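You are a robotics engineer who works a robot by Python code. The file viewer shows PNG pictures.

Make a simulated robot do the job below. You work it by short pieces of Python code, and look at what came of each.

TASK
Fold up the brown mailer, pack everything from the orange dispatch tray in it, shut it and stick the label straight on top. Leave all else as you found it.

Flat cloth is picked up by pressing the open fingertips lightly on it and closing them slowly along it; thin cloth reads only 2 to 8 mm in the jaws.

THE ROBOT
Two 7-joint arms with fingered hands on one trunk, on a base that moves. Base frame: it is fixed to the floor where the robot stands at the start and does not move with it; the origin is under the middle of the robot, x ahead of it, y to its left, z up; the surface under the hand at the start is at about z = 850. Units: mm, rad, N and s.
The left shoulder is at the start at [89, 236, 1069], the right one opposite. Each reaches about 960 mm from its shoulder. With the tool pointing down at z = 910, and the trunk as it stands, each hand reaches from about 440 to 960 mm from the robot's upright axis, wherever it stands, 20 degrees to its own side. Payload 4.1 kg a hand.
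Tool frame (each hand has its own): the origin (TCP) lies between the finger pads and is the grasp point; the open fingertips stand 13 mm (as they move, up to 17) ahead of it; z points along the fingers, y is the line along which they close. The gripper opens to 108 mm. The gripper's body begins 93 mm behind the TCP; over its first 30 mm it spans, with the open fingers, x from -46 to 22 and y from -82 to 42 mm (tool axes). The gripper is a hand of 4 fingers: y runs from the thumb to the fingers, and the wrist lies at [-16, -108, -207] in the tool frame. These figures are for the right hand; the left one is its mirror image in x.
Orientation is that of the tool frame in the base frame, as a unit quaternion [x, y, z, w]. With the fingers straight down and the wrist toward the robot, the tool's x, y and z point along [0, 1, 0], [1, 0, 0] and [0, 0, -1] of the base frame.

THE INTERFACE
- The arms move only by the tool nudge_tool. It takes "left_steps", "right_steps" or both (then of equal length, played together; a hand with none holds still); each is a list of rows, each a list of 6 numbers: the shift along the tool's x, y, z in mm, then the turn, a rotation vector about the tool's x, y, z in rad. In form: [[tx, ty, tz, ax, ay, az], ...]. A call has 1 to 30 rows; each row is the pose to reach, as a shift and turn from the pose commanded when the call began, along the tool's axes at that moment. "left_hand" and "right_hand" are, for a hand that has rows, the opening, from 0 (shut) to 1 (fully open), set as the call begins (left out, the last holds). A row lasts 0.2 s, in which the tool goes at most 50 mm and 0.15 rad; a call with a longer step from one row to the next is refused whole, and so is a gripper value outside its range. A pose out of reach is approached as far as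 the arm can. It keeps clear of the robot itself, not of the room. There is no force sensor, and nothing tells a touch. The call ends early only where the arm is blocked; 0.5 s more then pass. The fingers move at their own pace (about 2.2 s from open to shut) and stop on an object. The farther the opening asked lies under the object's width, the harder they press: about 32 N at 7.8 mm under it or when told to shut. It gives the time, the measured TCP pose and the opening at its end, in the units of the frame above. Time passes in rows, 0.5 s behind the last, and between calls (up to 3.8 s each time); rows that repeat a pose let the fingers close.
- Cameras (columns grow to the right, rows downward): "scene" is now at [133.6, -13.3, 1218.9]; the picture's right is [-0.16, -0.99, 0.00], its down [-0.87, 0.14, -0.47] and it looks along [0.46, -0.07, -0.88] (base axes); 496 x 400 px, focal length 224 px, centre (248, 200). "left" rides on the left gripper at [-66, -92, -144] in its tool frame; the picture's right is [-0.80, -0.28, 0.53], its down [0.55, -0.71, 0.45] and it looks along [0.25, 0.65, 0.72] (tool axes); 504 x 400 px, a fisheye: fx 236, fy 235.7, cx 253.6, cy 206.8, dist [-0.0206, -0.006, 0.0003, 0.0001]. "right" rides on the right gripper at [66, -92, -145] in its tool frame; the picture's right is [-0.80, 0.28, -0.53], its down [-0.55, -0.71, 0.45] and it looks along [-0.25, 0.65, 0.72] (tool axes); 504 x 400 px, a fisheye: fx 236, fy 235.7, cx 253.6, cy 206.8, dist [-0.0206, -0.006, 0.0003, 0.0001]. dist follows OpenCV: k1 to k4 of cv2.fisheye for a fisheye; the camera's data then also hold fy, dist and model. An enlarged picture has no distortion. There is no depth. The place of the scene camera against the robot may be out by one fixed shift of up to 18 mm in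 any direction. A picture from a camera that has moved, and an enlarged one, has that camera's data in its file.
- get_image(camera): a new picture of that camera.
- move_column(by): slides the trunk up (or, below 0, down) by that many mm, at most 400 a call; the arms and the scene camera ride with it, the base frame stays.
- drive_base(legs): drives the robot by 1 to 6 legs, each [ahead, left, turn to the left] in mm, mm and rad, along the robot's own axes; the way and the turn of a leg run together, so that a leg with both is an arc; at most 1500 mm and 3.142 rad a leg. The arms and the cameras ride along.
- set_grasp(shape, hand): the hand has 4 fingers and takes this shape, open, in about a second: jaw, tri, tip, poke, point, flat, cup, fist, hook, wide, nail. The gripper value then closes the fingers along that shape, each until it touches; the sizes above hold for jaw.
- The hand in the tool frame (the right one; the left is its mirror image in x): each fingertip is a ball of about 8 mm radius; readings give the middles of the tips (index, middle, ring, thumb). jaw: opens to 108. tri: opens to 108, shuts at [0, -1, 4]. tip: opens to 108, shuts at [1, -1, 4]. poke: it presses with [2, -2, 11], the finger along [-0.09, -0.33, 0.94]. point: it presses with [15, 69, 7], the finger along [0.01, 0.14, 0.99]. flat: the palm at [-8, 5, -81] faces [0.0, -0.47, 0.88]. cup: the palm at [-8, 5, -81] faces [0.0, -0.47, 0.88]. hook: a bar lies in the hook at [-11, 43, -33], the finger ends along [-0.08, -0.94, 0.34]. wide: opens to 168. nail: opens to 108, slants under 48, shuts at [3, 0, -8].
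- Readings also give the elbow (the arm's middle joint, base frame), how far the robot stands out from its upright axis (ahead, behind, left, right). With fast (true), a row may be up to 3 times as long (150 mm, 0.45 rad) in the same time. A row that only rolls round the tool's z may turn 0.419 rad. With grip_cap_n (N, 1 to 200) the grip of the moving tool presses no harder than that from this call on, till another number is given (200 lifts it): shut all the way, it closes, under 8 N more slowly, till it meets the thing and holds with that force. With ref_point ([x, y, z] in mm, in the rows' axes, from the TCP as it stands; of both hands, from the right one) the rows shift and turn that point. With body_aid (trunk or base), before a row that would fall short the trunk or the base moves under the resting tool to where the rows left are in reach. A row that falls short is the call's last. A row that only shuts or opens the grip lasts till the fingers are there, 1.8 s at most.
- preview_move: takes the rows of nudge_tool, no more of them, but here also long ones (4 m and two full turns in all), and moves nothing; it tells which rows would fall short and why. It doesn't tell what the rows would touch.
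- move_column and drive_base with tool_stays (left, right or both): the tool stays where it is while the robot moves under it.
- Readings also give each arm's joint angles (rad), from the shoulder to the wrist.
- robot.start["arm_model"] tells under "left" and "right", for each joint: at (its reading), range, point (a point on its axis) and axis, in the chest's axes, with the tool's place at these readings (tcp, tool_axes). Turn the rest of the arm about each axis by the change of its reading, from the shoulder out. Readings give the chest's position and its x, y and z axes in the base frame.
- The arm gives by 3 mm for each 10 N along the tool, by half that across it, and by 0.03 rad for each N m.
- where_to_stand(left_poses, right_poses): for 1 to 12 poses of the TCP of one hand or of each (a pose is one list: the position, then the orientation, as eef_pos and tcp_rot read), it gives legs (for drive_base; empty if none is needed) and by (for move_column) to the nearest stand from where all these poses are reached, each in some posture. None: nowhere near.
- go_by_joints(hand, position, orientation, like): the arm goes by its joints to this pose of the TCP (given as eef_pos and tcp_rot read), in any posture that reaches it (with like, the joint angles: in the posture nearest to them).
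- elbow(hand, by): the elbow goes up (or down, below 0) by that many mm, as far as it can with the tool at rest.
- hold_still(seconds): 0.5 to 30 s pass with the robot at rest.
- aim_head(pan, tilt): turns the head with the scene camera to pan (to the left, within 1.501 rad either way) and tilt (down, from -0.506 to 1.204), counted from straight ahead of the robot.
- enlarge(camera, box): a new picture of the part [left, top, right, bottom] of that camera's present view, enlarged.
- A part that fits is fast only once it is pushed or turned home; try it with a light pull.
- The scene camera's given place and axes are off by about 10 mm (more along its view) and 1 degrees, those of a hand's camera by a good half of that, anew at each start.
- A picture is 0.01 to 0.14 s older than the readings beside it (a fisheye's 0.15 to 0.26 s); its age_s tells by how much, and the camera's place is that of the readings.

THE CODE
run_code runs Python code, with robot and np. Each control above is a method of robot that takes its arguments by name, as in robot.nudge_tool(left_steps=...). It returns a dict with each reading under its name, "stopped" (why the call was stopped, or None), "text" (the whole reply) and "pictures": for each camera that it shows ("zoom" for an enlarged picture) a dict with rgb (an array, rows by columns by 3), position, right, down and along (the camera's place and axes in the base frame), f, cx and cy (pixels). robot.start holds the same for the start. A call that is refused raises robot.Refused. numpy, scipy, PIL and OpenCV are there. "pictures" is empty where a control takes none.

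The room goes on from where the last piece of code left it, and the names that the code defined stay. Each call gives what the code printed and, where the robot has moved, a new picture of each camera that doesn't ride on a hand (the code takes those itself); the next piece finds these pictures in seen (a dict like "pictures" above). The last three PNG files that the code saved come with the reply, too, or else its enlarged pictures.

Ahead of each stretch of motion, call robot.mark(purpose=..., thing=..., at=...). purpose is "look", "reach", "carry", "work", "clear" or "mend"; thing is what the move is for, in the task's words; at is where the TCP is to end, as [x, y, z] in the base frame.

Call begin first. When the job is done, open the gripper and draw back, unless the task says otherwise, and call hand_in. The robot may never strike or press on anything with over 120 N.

Request:
begin()

```text
The code runs in /workdir/runs/start0.
t: 0.0
left_eef_pos: [582.6, 163.2, 965.6]
left_tcp_rot: [0.708, 0.707, -0.001, -0.001]
left_opening: 107.6
left_shape: jaw
left_fingertips: [[-8.6, 61.3, 3.4], [9.5, 61.6, 4.9], [28.0, 62.4, -0.7], [6.7, -60.7, 2.0]]
left_joint angles: [1.105, 0.925, -0.698, 2.323, 0.998, -1.866, 1.335]
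left_elbow: [390.7, 467.8, 1014.6]
right_eef_pos: [503.2, -248.1, 1022.2]
right_tcp_rot: [0.707, 0.707, -0.001, 0.0]
right_opening: 107.7
right_shape: jaw
right_fingertips: [[8.9, 61.1, 3.3], [-10.1, 62.5, 4.3], [-27.9, 62.6, -0.6], [-7.1, -61.6, 2.0]]
right_joint angles: [1.171, 1.337, -0.501, 2.14, -1.768, 1.695, -2.147]
right_elbow: [291.5, -558.5, 1111.2]
trunk travel left (down, up): [-564.0, 376.0]
robot x, y, heading: [1.9, 2.4, -0.003]
stands out: [665.0, 289.0, 549.0, 638.0]
chest position: [4.0, -0.2, 1057.8]
chest axes: [[1.0, 0.0, -0.0038], [0.0, 1.0, 0.0005], [0.0038, -0.0005, 1.0]]
head pan, tilt: [-0.159, 1.082]
at 0 s; pictures: scene
```

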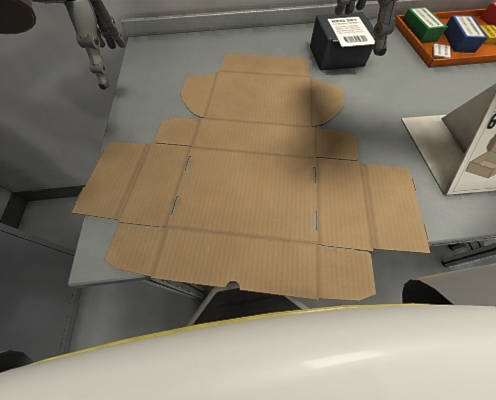

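```python
import json, os
from PIL import Image
print({k:v for k,v in robot.start.items() if k not in('pictures','text')})
def save(p,name,scale=1):
    im=Image.fromarray(p['rgb'])
    if scale!=1: im=im.resize((int(im.width*scale),int(im.height*scale)),Image.LANCZOS)
    im.save(name)
for c in ['scene','left','right']:
    r=robot.get_image(camera=c)
    p=r['pictures'][c]
    print(c,{k:v for k,v in p.items() if k!='rgb'})
    save(p,c+'.png',2)
```

```text
{'stopped': None, 't': 0.0, 'left_eef_pos': [582.6, 163.2, 965.6], 'left_tcp_rot': [0.708, 0.707, -0.001, -0.001], 'left_opening': 107.6, 'left_shape': 'jaw', 'left_fingertips': [[-8.6, 61.3, 3.4], [9.5, 61.6, 4.9], [28.0, 62.4, -0.7], [6.7, -60.7, 2.0]], 'left_joint angles': [1.105, 0.925, -0.698, 2.323, 0.998, -1.866, 1.335], 'left_elbow': [390.7, 467.8, 1014.6], 'right_eef_pos': [503.2, -248.1, 1022.2], 'right_tcp_rot': [0.707, 0.707, -0.001, 0.0], 'right_opening': 107.7, 'right_shape': 'jaw', 'right_fingertips': [[8.9, 61.1, 3.3], [-10.1, 62.5, 4.3], [-27.9, 62.6, -0.6], [-7.1, -61.6, 2.0]], 'right_joint angles': [1.171, 1.337, -0.501, 2.14, -1.768, 1.695, -2.147], 'right_elbow': [291.5, -558.5, 1111.2], 'trunk travel left (down, up)': [-564.0, 376.0], 'robot x, y, heading': [1.9, 2.4, -0.003], 'stands out': [665.0, 289.0, 549.0, 638.0], 'chest position': [4.0, -0.2, 1057.8], 'chest axes': [[1.0, 0.0, -0.0038], [0.0, 1.0, 0.0005], [0.0038, -0.0005, 1.0]], 'head pan, tilt': [-0.159, 1.082], 'arm_model': {'left': {'at': [1.10479, 0.9252, -0.69848, 2.32268, 0.99833, -1.86576, 1.33535], 'range': [[-1.15192, 2.96706], [-0.40143, 2.56563], [-2.56563, 2.56563], [0.03491, 2.51327], [-2.86234, 2.86234], [-2.00713, 2.00713], [-3.00197, 3.00197]], 'point': [[66.0, 166.2, 0.5], [85.3, 236.2, 12.0], [168.6, 312.8, -7.9], [384.4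, 471.0, -43.4], [415.8, 374.1, -1.3], [466.3, 180.4, 119.6], [499.7, 180.4, 75.9]], 'axis': [[0.0011, -0.9555, -0.2951], [0.4461, -0.2636, 0.8553], [-0.7251, -0.6667, 0.1727], [0.115, -0.3644, -0.9241], [-0.0008, 0.9302, -0.367], [-0.7727, -0.2335, -0.5903], [-0.6072, 0.0004, 0.7946]], 'slides': [False, False, False, False, False, False, False], 'tcp': [575.9, 164.1, -86.7], 'tool_axes': [[0.0, 1.0, -0.0005], [1.0, 0.0, 0.0067], [0.0067, -0.0005, -1.0]]}, 'right': {'at': [1.17146, 1.33692, -0.50073, 2.1396, -1.76819, 1.69471, -2.14728], 'range': [[-1.15192, 2.96706], [-0.40143, 2.56563], [-2.56563, 2.56563], [0.03491, 2.51327], [-2.86234, 2.86234], [-2.00713, 2.00713], [-3.00197, 3.00197]], 'point': [[66.0, -165.2, 0.6], [85.9, -234.8, 13.4], [139.8, -336.0, 21.2], [288.0, -558.7, 56.6], [350.1, -486.9, 112.8], [386.1, -264.6, 175.2], [419.5, -264.6, 131.5]], 'axis': [[-0.0011, -0.9552, 0.296], [-0.3855, -0.2727, -0.8815], [0.4686, -0.8809, 0.0676], [-0.5123, -0.2086, 0.8331], [0.3541, 0.8325, 0.4262], [-0.6667, 0.5442, -0.5092], [0.607, 0.0001, -0.7947]], 'slides': [False, False, False, False, False, False, False], 'tcp': [495.7, -248.4, -31.0], 'tool_axes': [[-0.0008, 1.0, -0.0005], [1.0, 0.0008, 0.0065], [0.0065, -0.0005, -1.0]]}}}
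scene {'position': array([ 133.6,  -13.3, 1218.9]), 'right': array([-1.583e-01, -9.874e-01,  1.000e-04]), 'down': array([-0.8735,  0.14  , -0.4663]), 'along': array([ 0.4604, -0.0739, -0.8846]), 'f': 224.5, 'cx': 248.0, 'cy': 200.0, 'age_s': 0.088}
left {'position': array([ 491.2,   98.5, 1108.5]), 'right': array([-0.2825, -0.7982, -0.532 ]), 'down': array([-0.7061,  0.5485, -0.448 ]), 'along': array([ 0.6493,  0.2491, -0.7185]), 'f': 236.0, 'cx': 253.6, 'cy': 206.8, 'fy': 235.7, 'dist': array([-0.0206, -0.006 ,  0.0003,  0.0001]), 'model': 'fisheye', 'age_s': 0.221}
right {'position': array([ 412.2, -184.9, 1166.4]), 'right': array([ 0.2847, -0.7977,  0.5315]), 'down': array([-0.7049, -0.5501, -0.4479]), 'along': array([ 0.6496, -0.2472, -0.7189]), 'f': 236.0, 'cx': 253.6, 'cy': 206.8, 'fy': 235.7, 'dist': array([-0.0206, -0.006 ,  0.0003,  0.0001]), 'model': 'fisheye', 'age_s': 0.157}
at 0 s; pictures: scene.png, left.png, right.png
```

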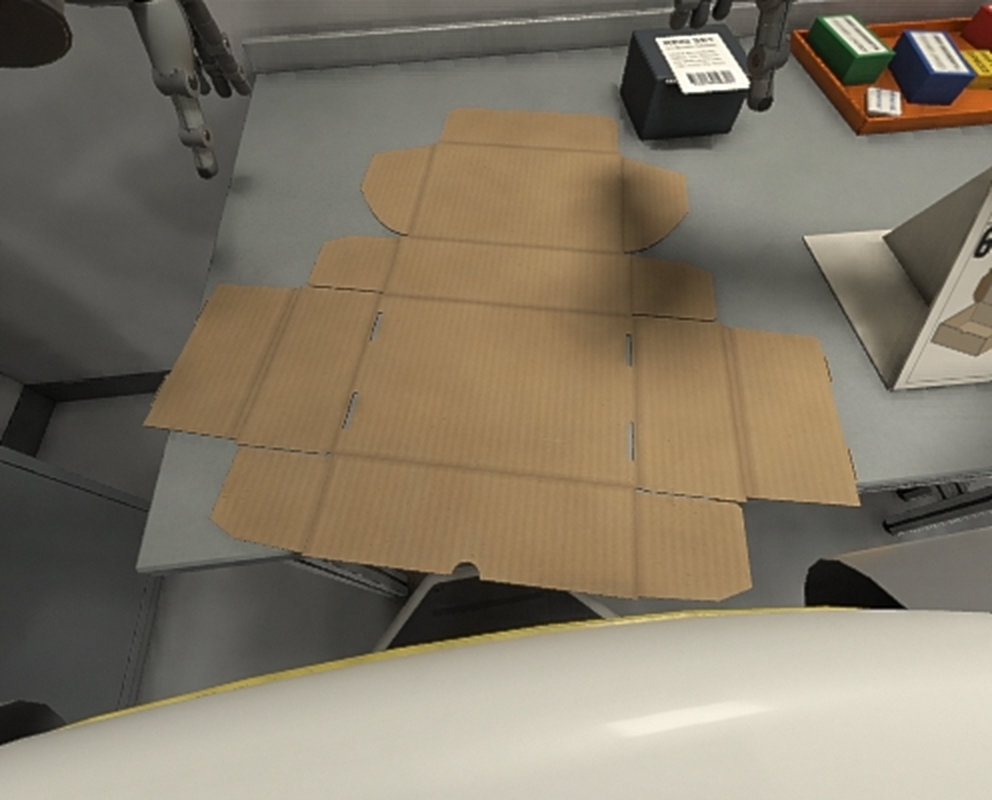

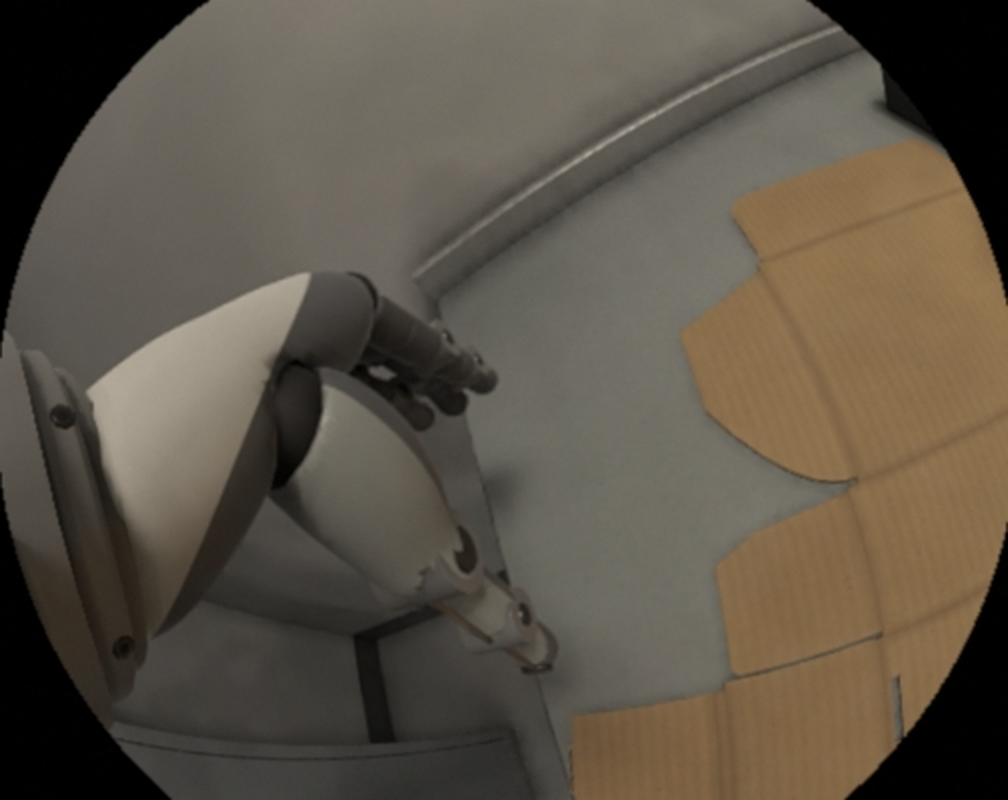

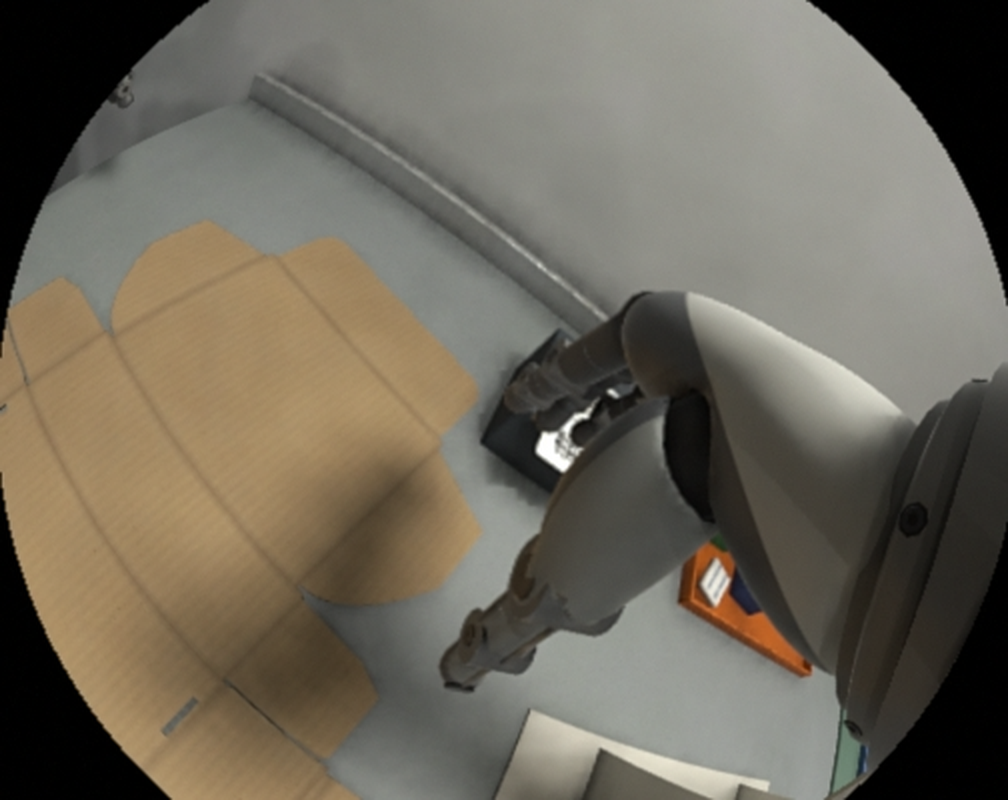

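```python
P0=robot.get_image(camera='scene')['pictures']['scene']
robot.mark(purpose='look',thing='instruction card and orange dispatch tray',at=[503.2,-248.1,1022.2])
r=robot.aim_head(pan=-0.85,tilt=0.75)
print(r['text'])
P1=robot.get_image(camera='scene')['pictures']['scene']
save(P1,'scene.png',2)
```

```text
t: 1.5
left_eef_pos: [582.7, 162.9, 965.7]
left_tcp_rot: [0.708, 0.707, 0.0, -0.001]
left_opening: 107.6
left_shape: jaw
left_fingertips: [[-8.6, 61.3, 3.4], [9.5, 61.6, 4.9], [28.0, 62.4, -0.7], [6.7, -60.7, 2.0]]
left_joint angles: [1.107, 0.923, -0.698, 2.321, 1.0, -1.868, 1.335]
left_elbow: [388.9, 470.7, 1014.1]
right_eef_pos: [503.4, -248.4, 1022.3]
right_tcp_rot: [0.707, 0.707, 0.0, 0.0]
right_opening: 107.7
right_shape: jaw
right_fingertips: [[8.9, 61.1, 3.3], [-10.1, 62.5, 4.3], [-27.9, 62.6, -0.6], [-7.1, -61.6, 2.0]]
right_joint angles: [1.171, 1.337, -0.501, 2.138, -1.768, 1.695, -2.149]
right_elbow: [291.5, -558.5, 1111.2]
trunk travel left (down, up): [-564.0, 376.0]
robot x, y, heading: [1.9, 2.4, -0.003]
stands out: [665.0, 289.0, 549.0, 638.0]
chest position: [4.0, -0.2, 1057.8]
chest axes: [[1.0, 0.0, -0.0038], [0.0, 1.0, 0.0005], [0.0038, -0.0005, 1.0]]
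head pan, tilt: [-0.85, 0.752]
at 1 s; pictures: scene, scene.png
```

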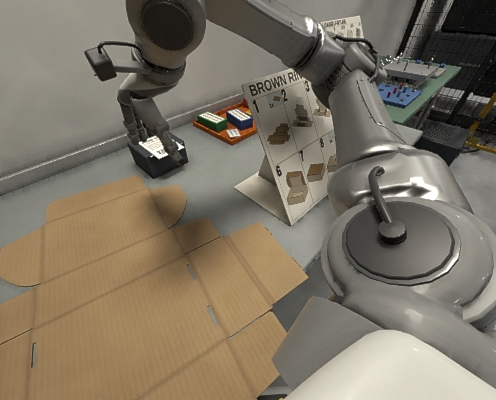

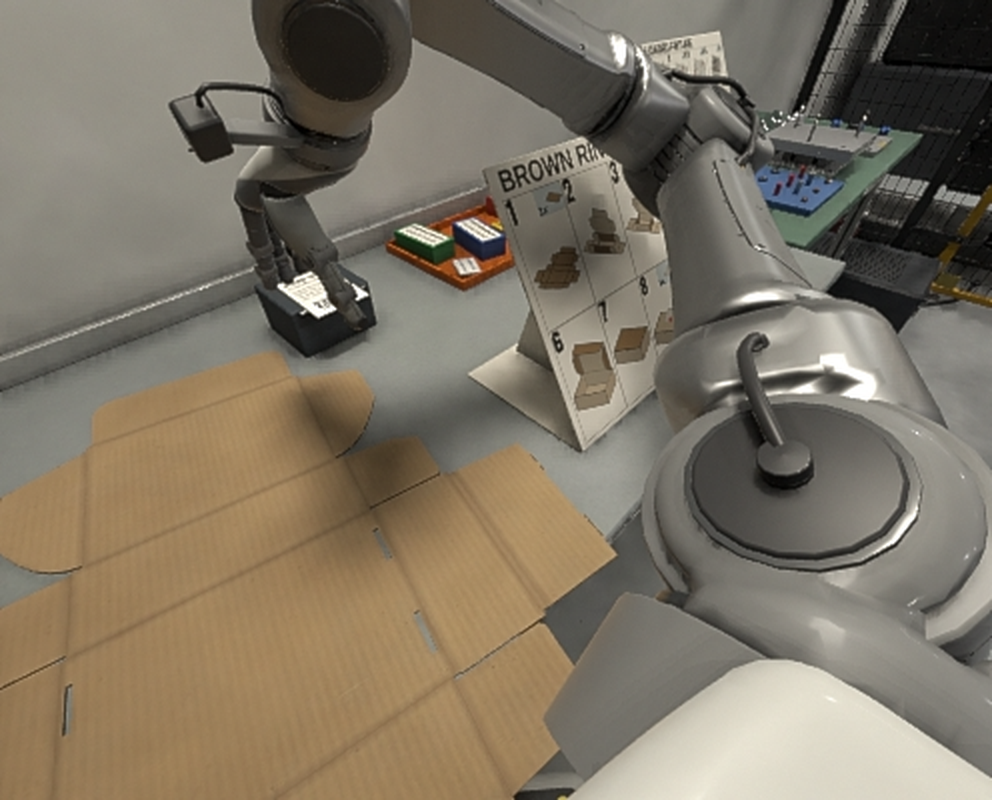

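```python
def zoom(cam,box,name):
    r=robot.enlarge(camera=cam,box=box)
    p=r['pictures']['zoom']
    save(p,name)
    return p
z1=zoom('scene',[230,60,350,160],'z1.png')
z2=zoom('scene',[250,130,350,230],'z2.png')
z3=zoom('scene',[185,85,275,155],'z3.png')
print(z1['rgb'].shape,{k:v for k,v in z1.items() if k!='rgb'})
```

```text
(400, 496, 3) {'position': array([ 125.4,  -81. , 1250. ]), 'right': array([-0.7512, -0.6601,  0.0025]), 'down': array([-0.4536,  0.5135, -0.7284]), 'along': array([ 0.4795, -0.5483, -0.6851]), 'f': 898.0, 'cx': 80.0, 'cy': 560.0, 'age_s': 0.089}
at 1 s; pictures: z1.png, z2.png, z3.png
```

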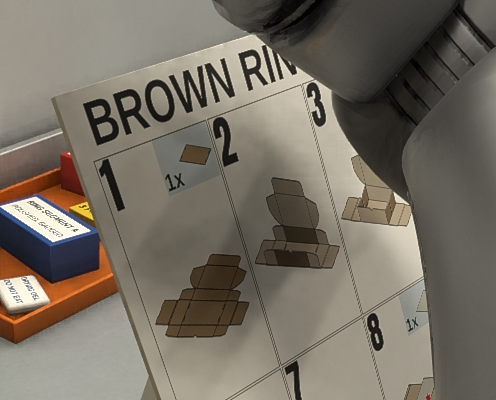

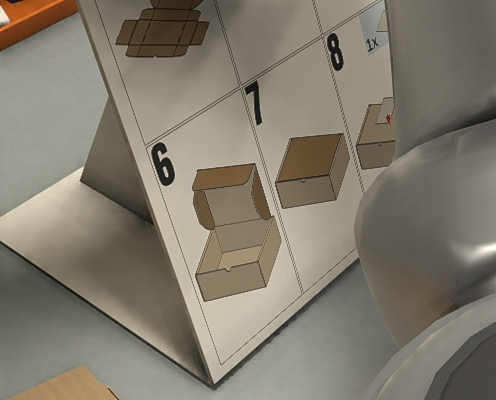

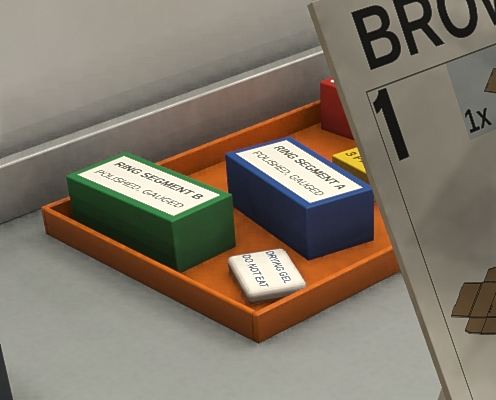

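```python
import cv2
from scipy.spatial.transform import Rotation as Rot
def proj(p,X):
    X=np.asarray(X,float); d=X-p['position']
    x=d@p['right']; y=d@p['down']; z=d@p['along']
    if p.get('model')=='fisheye':
        r=np.hypot(x,y); th=np.arctan2(r,z); k=p['dist']
        td=th*(1+k[0]*th**2+k[1]*th**4+k[2]*th**6+k[3]*th**8)
        s=td/np.maximum(r,1e-9)
        return np.stack([p['cx']+p['f']*x*s,p['cy']+p.get('fy',p['f'])*y*s],-1)
    z=np.where(z>1,z,np.nan)
    return np.stack([p['cx']+p['f']*x/z,p['cy']+p['f']*y/z],-1)
def ray(p,uv):
    u,v=uv
    x=(u-p['cx'])/p['f']; y=(v-p['cy'])/p.get('fy',p['f'])
    if p.get('model')=='fisheye':
        td=np.hypot(x,y); th=td; k=p['dist']
        for _ in range(20): th=td/(1+k[0]*th**2+k[1]*th**4+k[2]*th**6+k[3]*th**8)
        s=np.sin(th)/max(td,1e-9); d=x*s*p['right']+y*s*p['down']+np.cos(th)*p['along']
    else: d=x*p['right']+y*p['down']+p['along']
    return d/np.linalg.norm(d)
def onz(p,uv,z):
    d=ray(p,uv); return p['position']+d*(z-p['position'][2])/d[2]
def tri(obs):
    A=np.zeros((3,3)); b=np.zeros(3)
    for p,uv in obs:
        d=ray(p,uv); M=np.eye(3)-np.outer(d,d); A+=M; b+=M@p['position']
    X=np.linalg.solve(A,b)
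    return X,[float(np.linalg.norm(np.cross(X-p['position'],ray(p,uv)))) for p,uv in obs]
def ortho(p,z,xr,yr,s=1.5,grid=50):
    xs=np.arange(xr[1],xr[0],-1/s); ys=np.arange(yr[1],yr[0],-1/s)
    X=np.stack(list(np.meshgrid(xs,ys,indexing='ij'))+[np.full((len(xs),len(ys)),z)],-1)
    uv=np.nan_to_num(proj(p,X),nan=-10).astype(np.float32)
    im=cv2.remap(p['rgb'],uv[...,0]-0.5*0,uv[...,1]-0.5*0,cv2.INTER_CUBIC)
    if grid:
        for x in range(int(np.ceil(xr[0]/grid))*grid,int(xr[1]),grid):
            r=int((xr[1]-x)*s); im[r:r+1,::4]=(0,255,255); cv2.putText(im,str(x),(2,r-2),0,0.4,(255,255,0),1)
        for y in range(int(np.ceil(yr[0]/grid))*grid,int(yr[1]),grid):
            c=int((yr[1]-y)*s); im[::4,c:c+1]=(0,255,255); cv2.putText(im,str(y),(c+2,12),0,0.4,(255,255,0),1)
    return im
PL0=robot.get_image(camera='left')['pictures']['left']; PR0=robot.get_image(camera='right')['pictures']['right']
Image.fromarray(ortho(P0,852,(100,800),(-450,300),1.4)).save('o0.png')
Image.fromarray(ortho(P1,852,(100,800),(-450,300),1.4)).save('o1.png')
Image.fromarray(ortho(PR0,852,(100,800),(-450,300),1.4)).save('o2.png')
```

```text
at 1 s; pictures: o0.png, o1.png, o2.png
```

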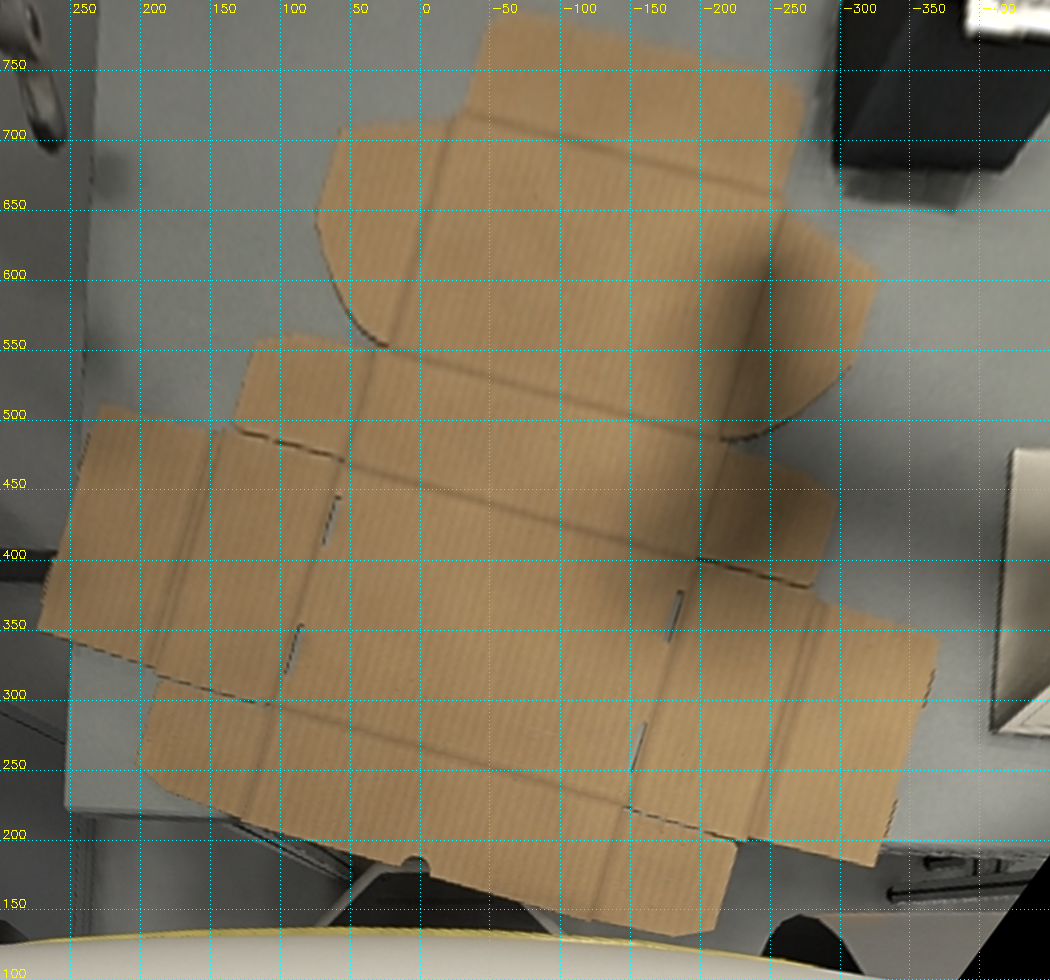

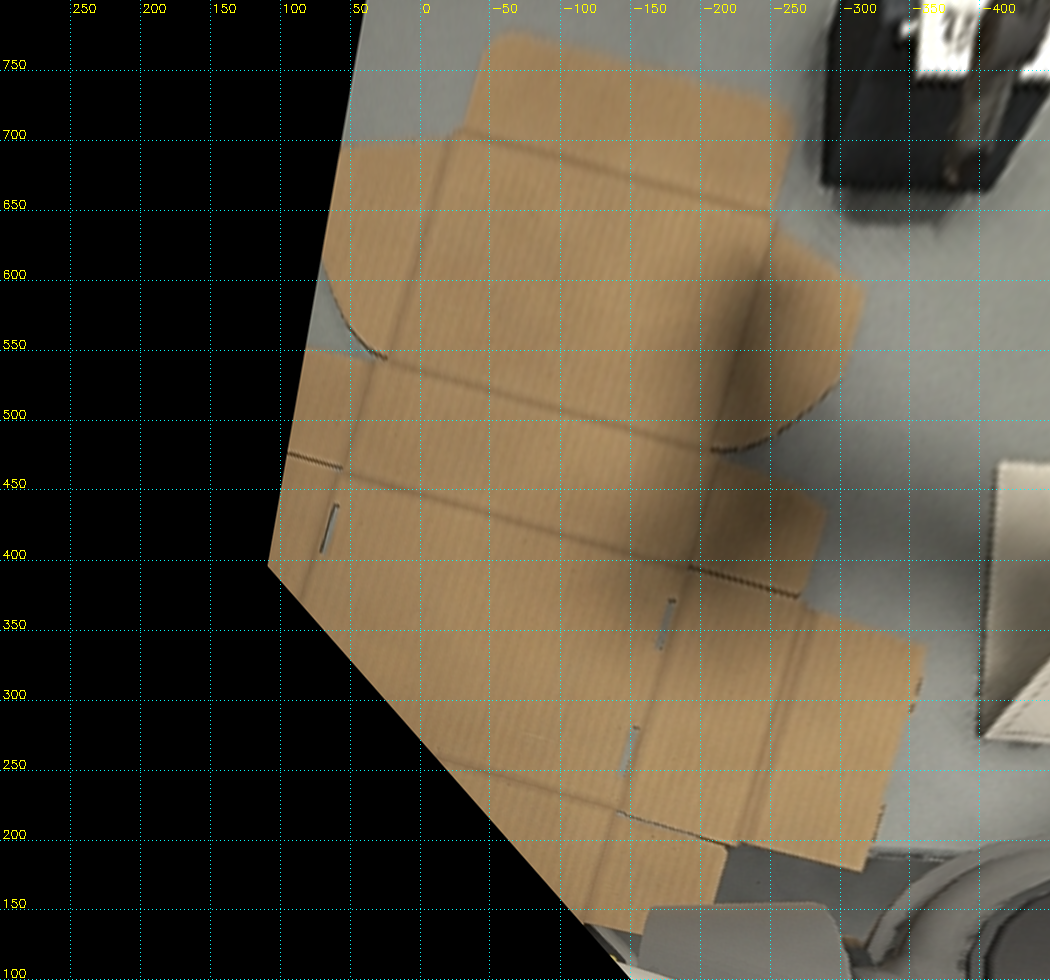

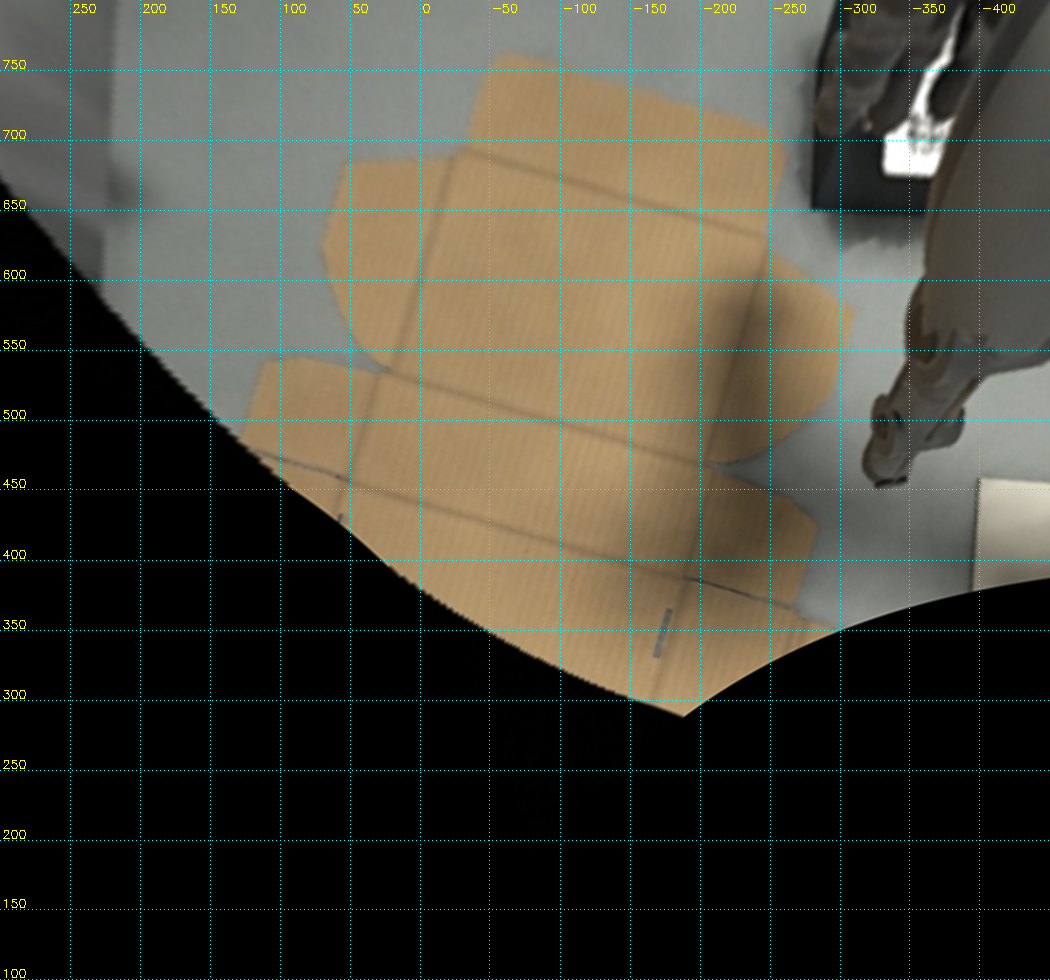

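```python
def hires(box=(0,0,496,400),k=3):
    # mosaic of the scene camera, k times enlarged
    w,h=496/k,400/k
    l,t,r_,b=box
    nx=int(np.ceil((r_-l)/w-1e-6)); ny=int(np.ceil((b-t)/h-1e-6))
    out=None; W=int((r_-l)*k); H=int((b-t)*k)
    img=np.zeros((H,W,3),np.uint8)
    base=robot.get_image(camera='scene')['pictures']['scene']
    P={kk:v for kk,v in base.items() if kk!='rgb'}
    P['f']=base['f']*k; P['cx']=(base['cx']-l)*k; P['cy']=(base['cy']-t)*k
    uu,vv=np.meshgrid(np.arange(W)+0.5,np.arange(H)+0.5)
    for i in range(nx):
        for j in range(ny):
            x0=min(l+i*w,496-w); y0=min(t+j*h,400-h)
            z=robot.enlarge(camera='scene',box=[int(np.floor(x0)),int(np.floor(y0)),int(min(496,np.ceil(x0+w))),int(min(400,np.ceil(y0+h)))])['pictures']['zoom']
            mu=((uu-P['cx'])/P['f']*z['f']+z['cx']-0.5).astype(np.float32); mv=((vv-P['cy'])/P['f']*z['f']+z['cy']-0.5).astype(np.float32)
            m=(mu>=-0.6)&(mu<=495.6)&(mv>=-0.6)&(mv<=399.6)
            im=cv2.remap(z['rgb'],mu,mv,cv2.INTER_LINEAR,borderMode=cv2.BORDER_REPLICATE)
            img[m]=im[m]
    P['rgb']=img
    return P
import time
t0=time.time()
H1=hires((0,100,372,400),4); print(time.time()-t0)
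save(H1,'h1.png')
zl=zoom('left',[330,180,504,400],'zl.png'); print({k:v for k,v in zl.items() if k!='rgb'})
```

```text
5.28960108757019
{'position': array([ 491.5,   98.1, 1108.8]), 'right': array([-0.283 , -0.798 , -0.5321]), 'down': array([-0.7065,  0.5487, -0.447 ]), 'along': array([ 0.6486,  0.2494, -0.7191]), 'f': 213.9, 'cx': 45.0, 'cy': 45.0, 'age_s': 0.222}
at 1 s; pictures: h1.png, zl.png
```

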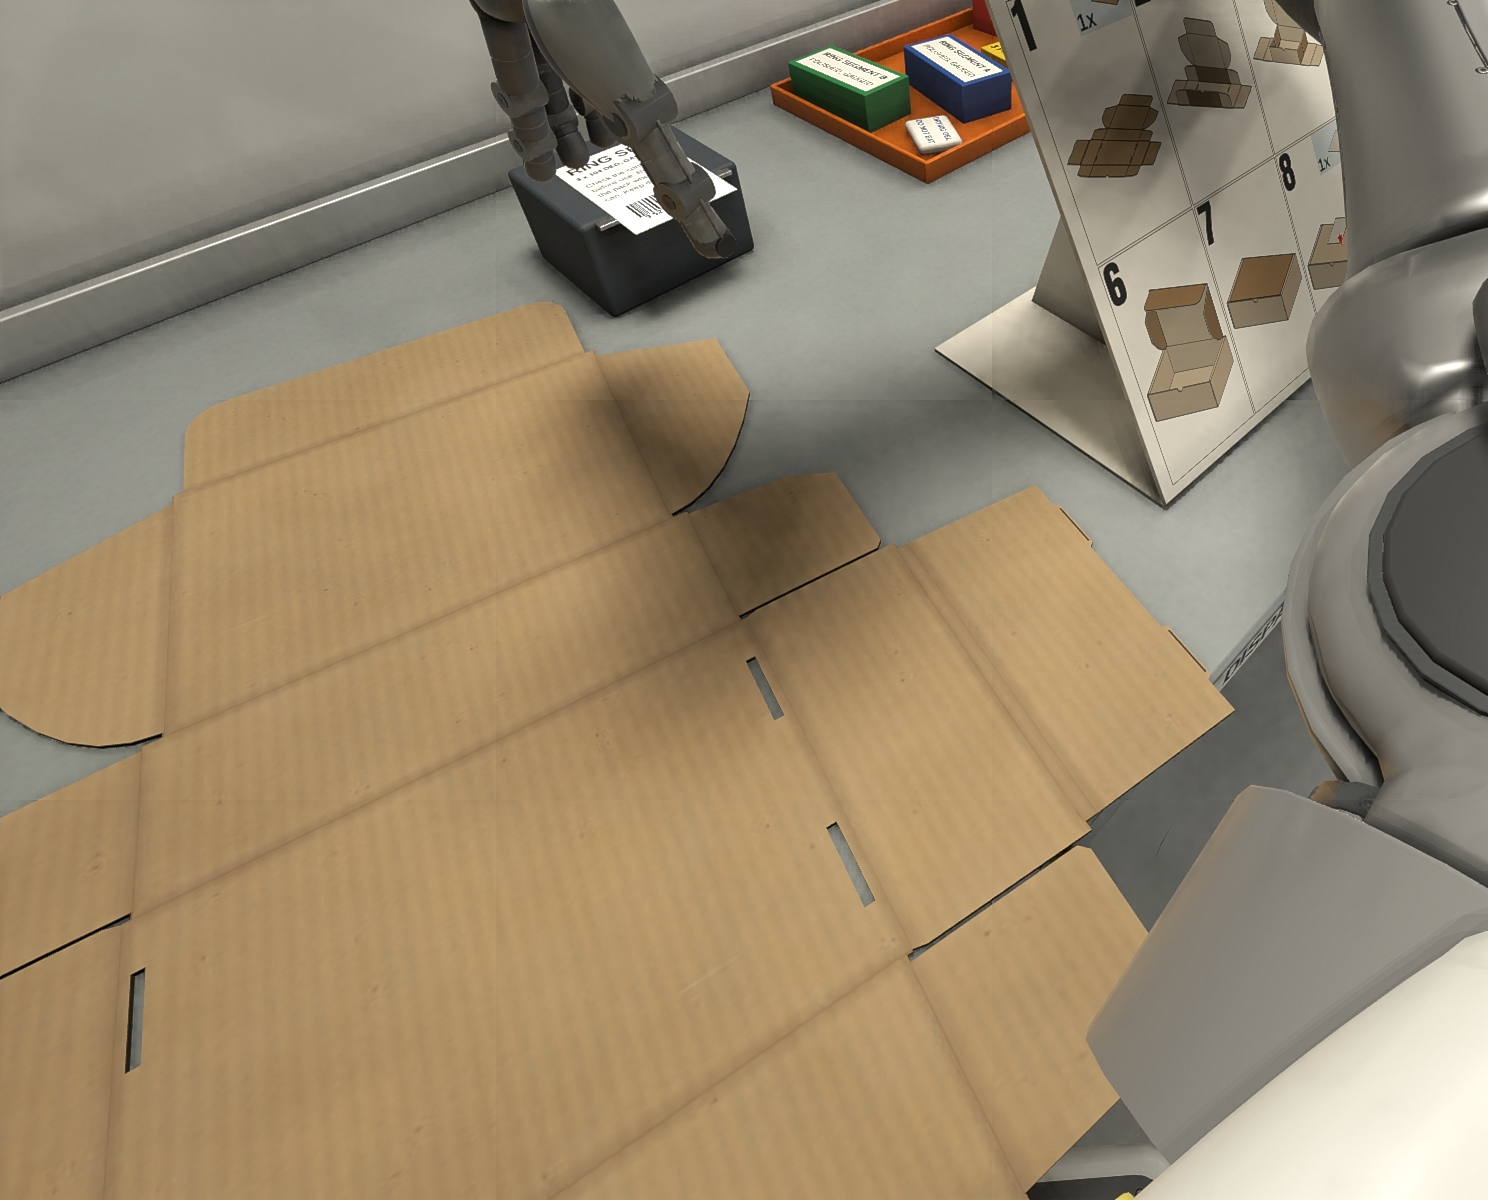

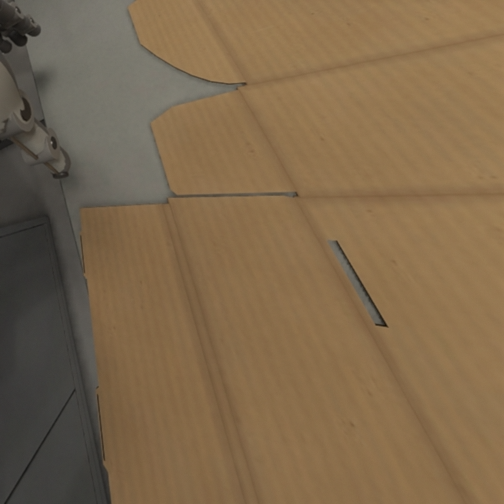

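```python
H1t=hires((124,0,372,100),4)
robot.mark(purpose='look',thing='brown mailer',at=[503.2,-248.1,1022.2])
r=robot.aim_head(pan=-0.1,tilt=0.95)
H2=hires((0,0,496,400),4)
save(H2,'h2.png')
print({k:v for k,v in H2.items() if k!='rgb'})
```

```text
{'position': array([ 146.3,   -9.7, 1230.2]), 'right': array([-9.820e-02, -9.952e-01, -1.000e-04]), 'down': array([-0.8113,  0.0801, -0.5792]), 'along': array([ 0.5764, -0.0568, -0.8152]), 'f': 898.0, 'cx': 992.0, 'cy': 800.0, 'age_s': 0.096}
at 3 s; pictures: scene, h2.png
```

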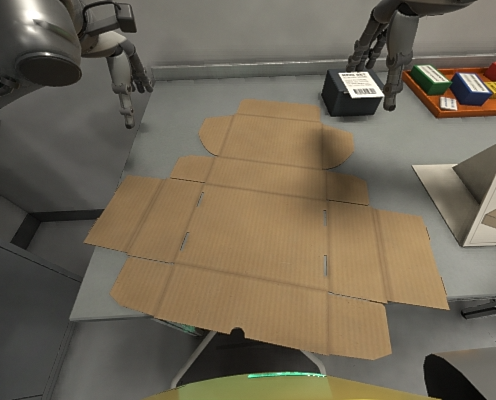

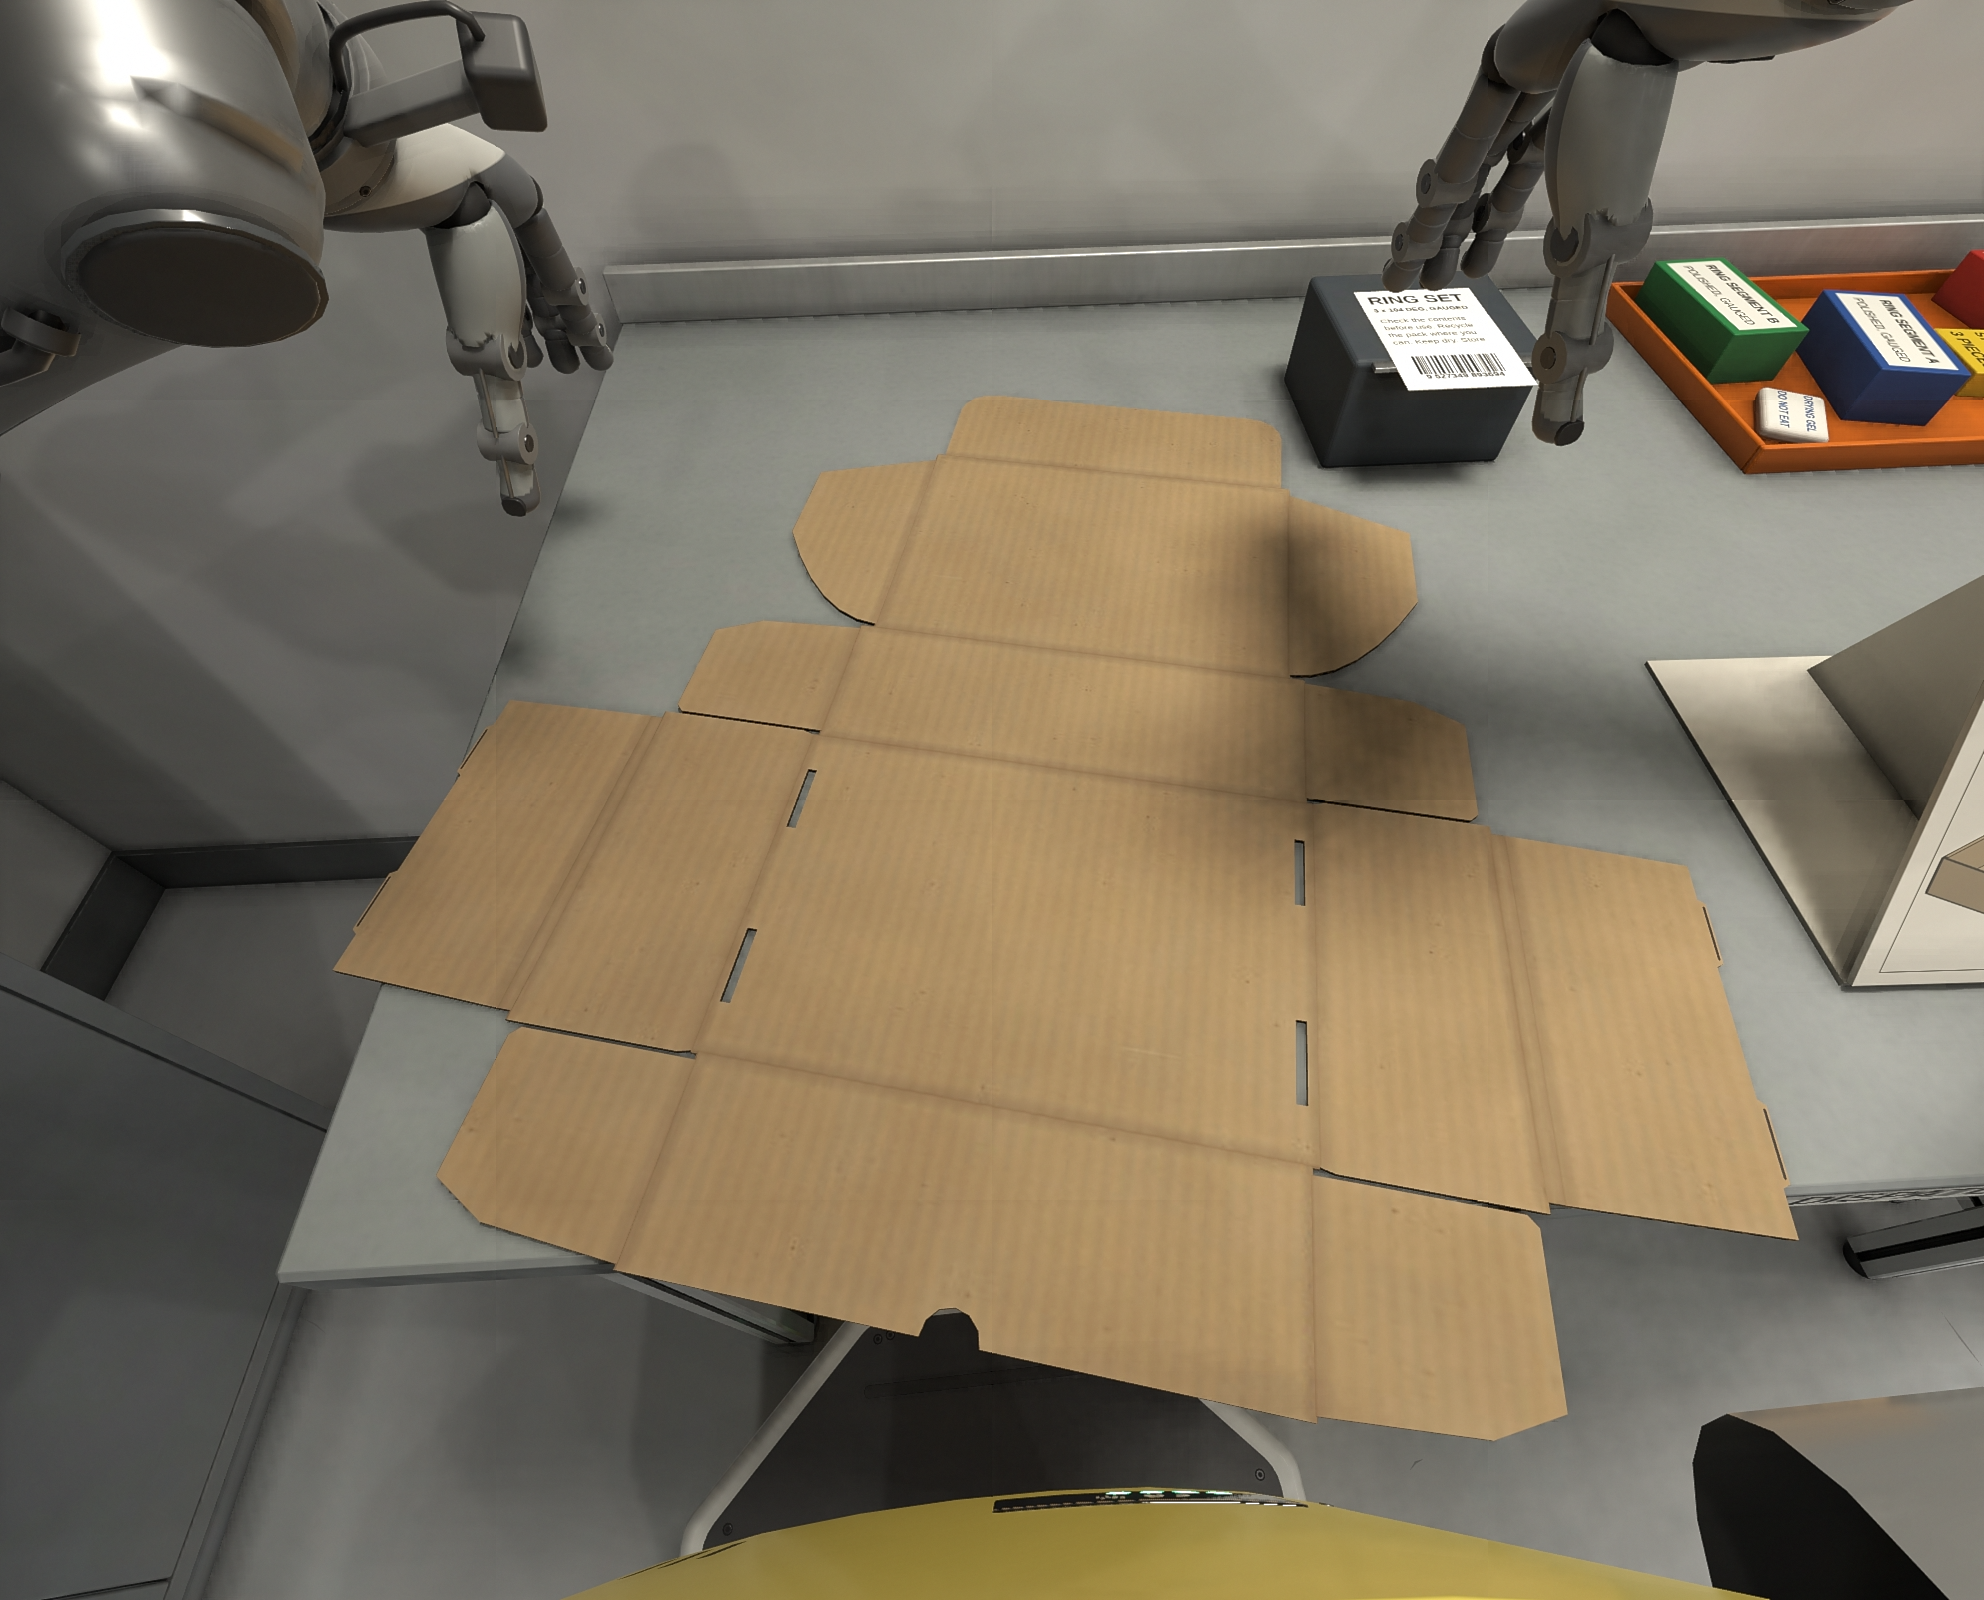

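```python
def hires_hand(cam,k=3,box=(0,0,504,400),nt=4):
    base=robot.get_image(camera=cam)['pictures'][cam]
    l,t,r_,b=box
    P={kk:v for kk,v in base.items() if kk!='rgb'}
    P['f']=base['f']*k; P['fy']=base['fy']*k; P['cx']=(base['cx']-l)*k; P['cy']=(base['cy']-t)*k
    W=int((r_-l)*k); H=int((b-t)*k)
    uu,vv=np.meshgrid(np.arange(W)+0.5,np.arange(H)+0.5)
    x=(uu-P['cx'])/P['f']; y=(vv-P['cy'])/P['fy']; td=np.hypot(x,y); th=td.copy(); kk=P['dist']
    for _ in range(8): th=td/(1+kk[0]*th**2+kk[1]*th**4+kk[2]*th**6+kk[3]*th**8)
    s=np.sin(th)/np.maximum(td,1e-9)
    D=(x*s)[...,None]*P['right']+(y*s)[...,None]*P['down']+np.cos(th)[...,None]*P['along']
    img=cv2.resize(base['rgb'][t:b,l:r_],(W,H),interpolation=cv2.INTER_CUBIC)
    best=np.zeros((H,W))
    nx=int(np.ceil((r_-l)/(504/nt))); ny=int(np.ceil((b-t)/(400/nt)))
    for i in range(nx):
        for j in range(ny):
            bx=[int(l+(r_-l)*i/nx),int(t+(b-t)*j/ny),int(l+(r_-l)*(i+1)/nx),int(t+(b-t)*(j+1)/ny)]
            try: z=robot.enlarge(camera=cam,box=bx)['pictures']['zoom']
            except robot.Refused as e: continue
            zz=D@z['along']; zz=np.where(zz>0.05,zz,np.nan)
            mu=np.nan_to_num(z['cx']+z['f']*(D@z['right'])/zz-0.5,nan=-9).astype(np.float32); mv=np.nan_to_num(z['cy']+z['f']*(D@z['down'])/zz-0.5,nan=-9).astype(np.float32)
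            h_,w_=z['rgb'].shape[:2]
            m=(mu>=0)&(mu<=w_-1)&(mv>=0)&(mv<=h_-1)&(z['f']>best)
            im=cv2.remap(z['rgb'],mu,mv,cv2.INTER_LINEAR)
            img[m]=im[m]; best[m]=z['f']
    P['rgb']=img
    return P
HL0=hires_hand('left'); HR0=hires_hand('right')
save(HL0,'hl.png'); save(HR0,'hr.png')
S0=robot.get_image(camera='scene'); print(S0.keys())
```

```text
dict_keys(['stopped', 'text', 'taken', 'pictures'])
at 3 s; pictures: hl.png, hr.png
```

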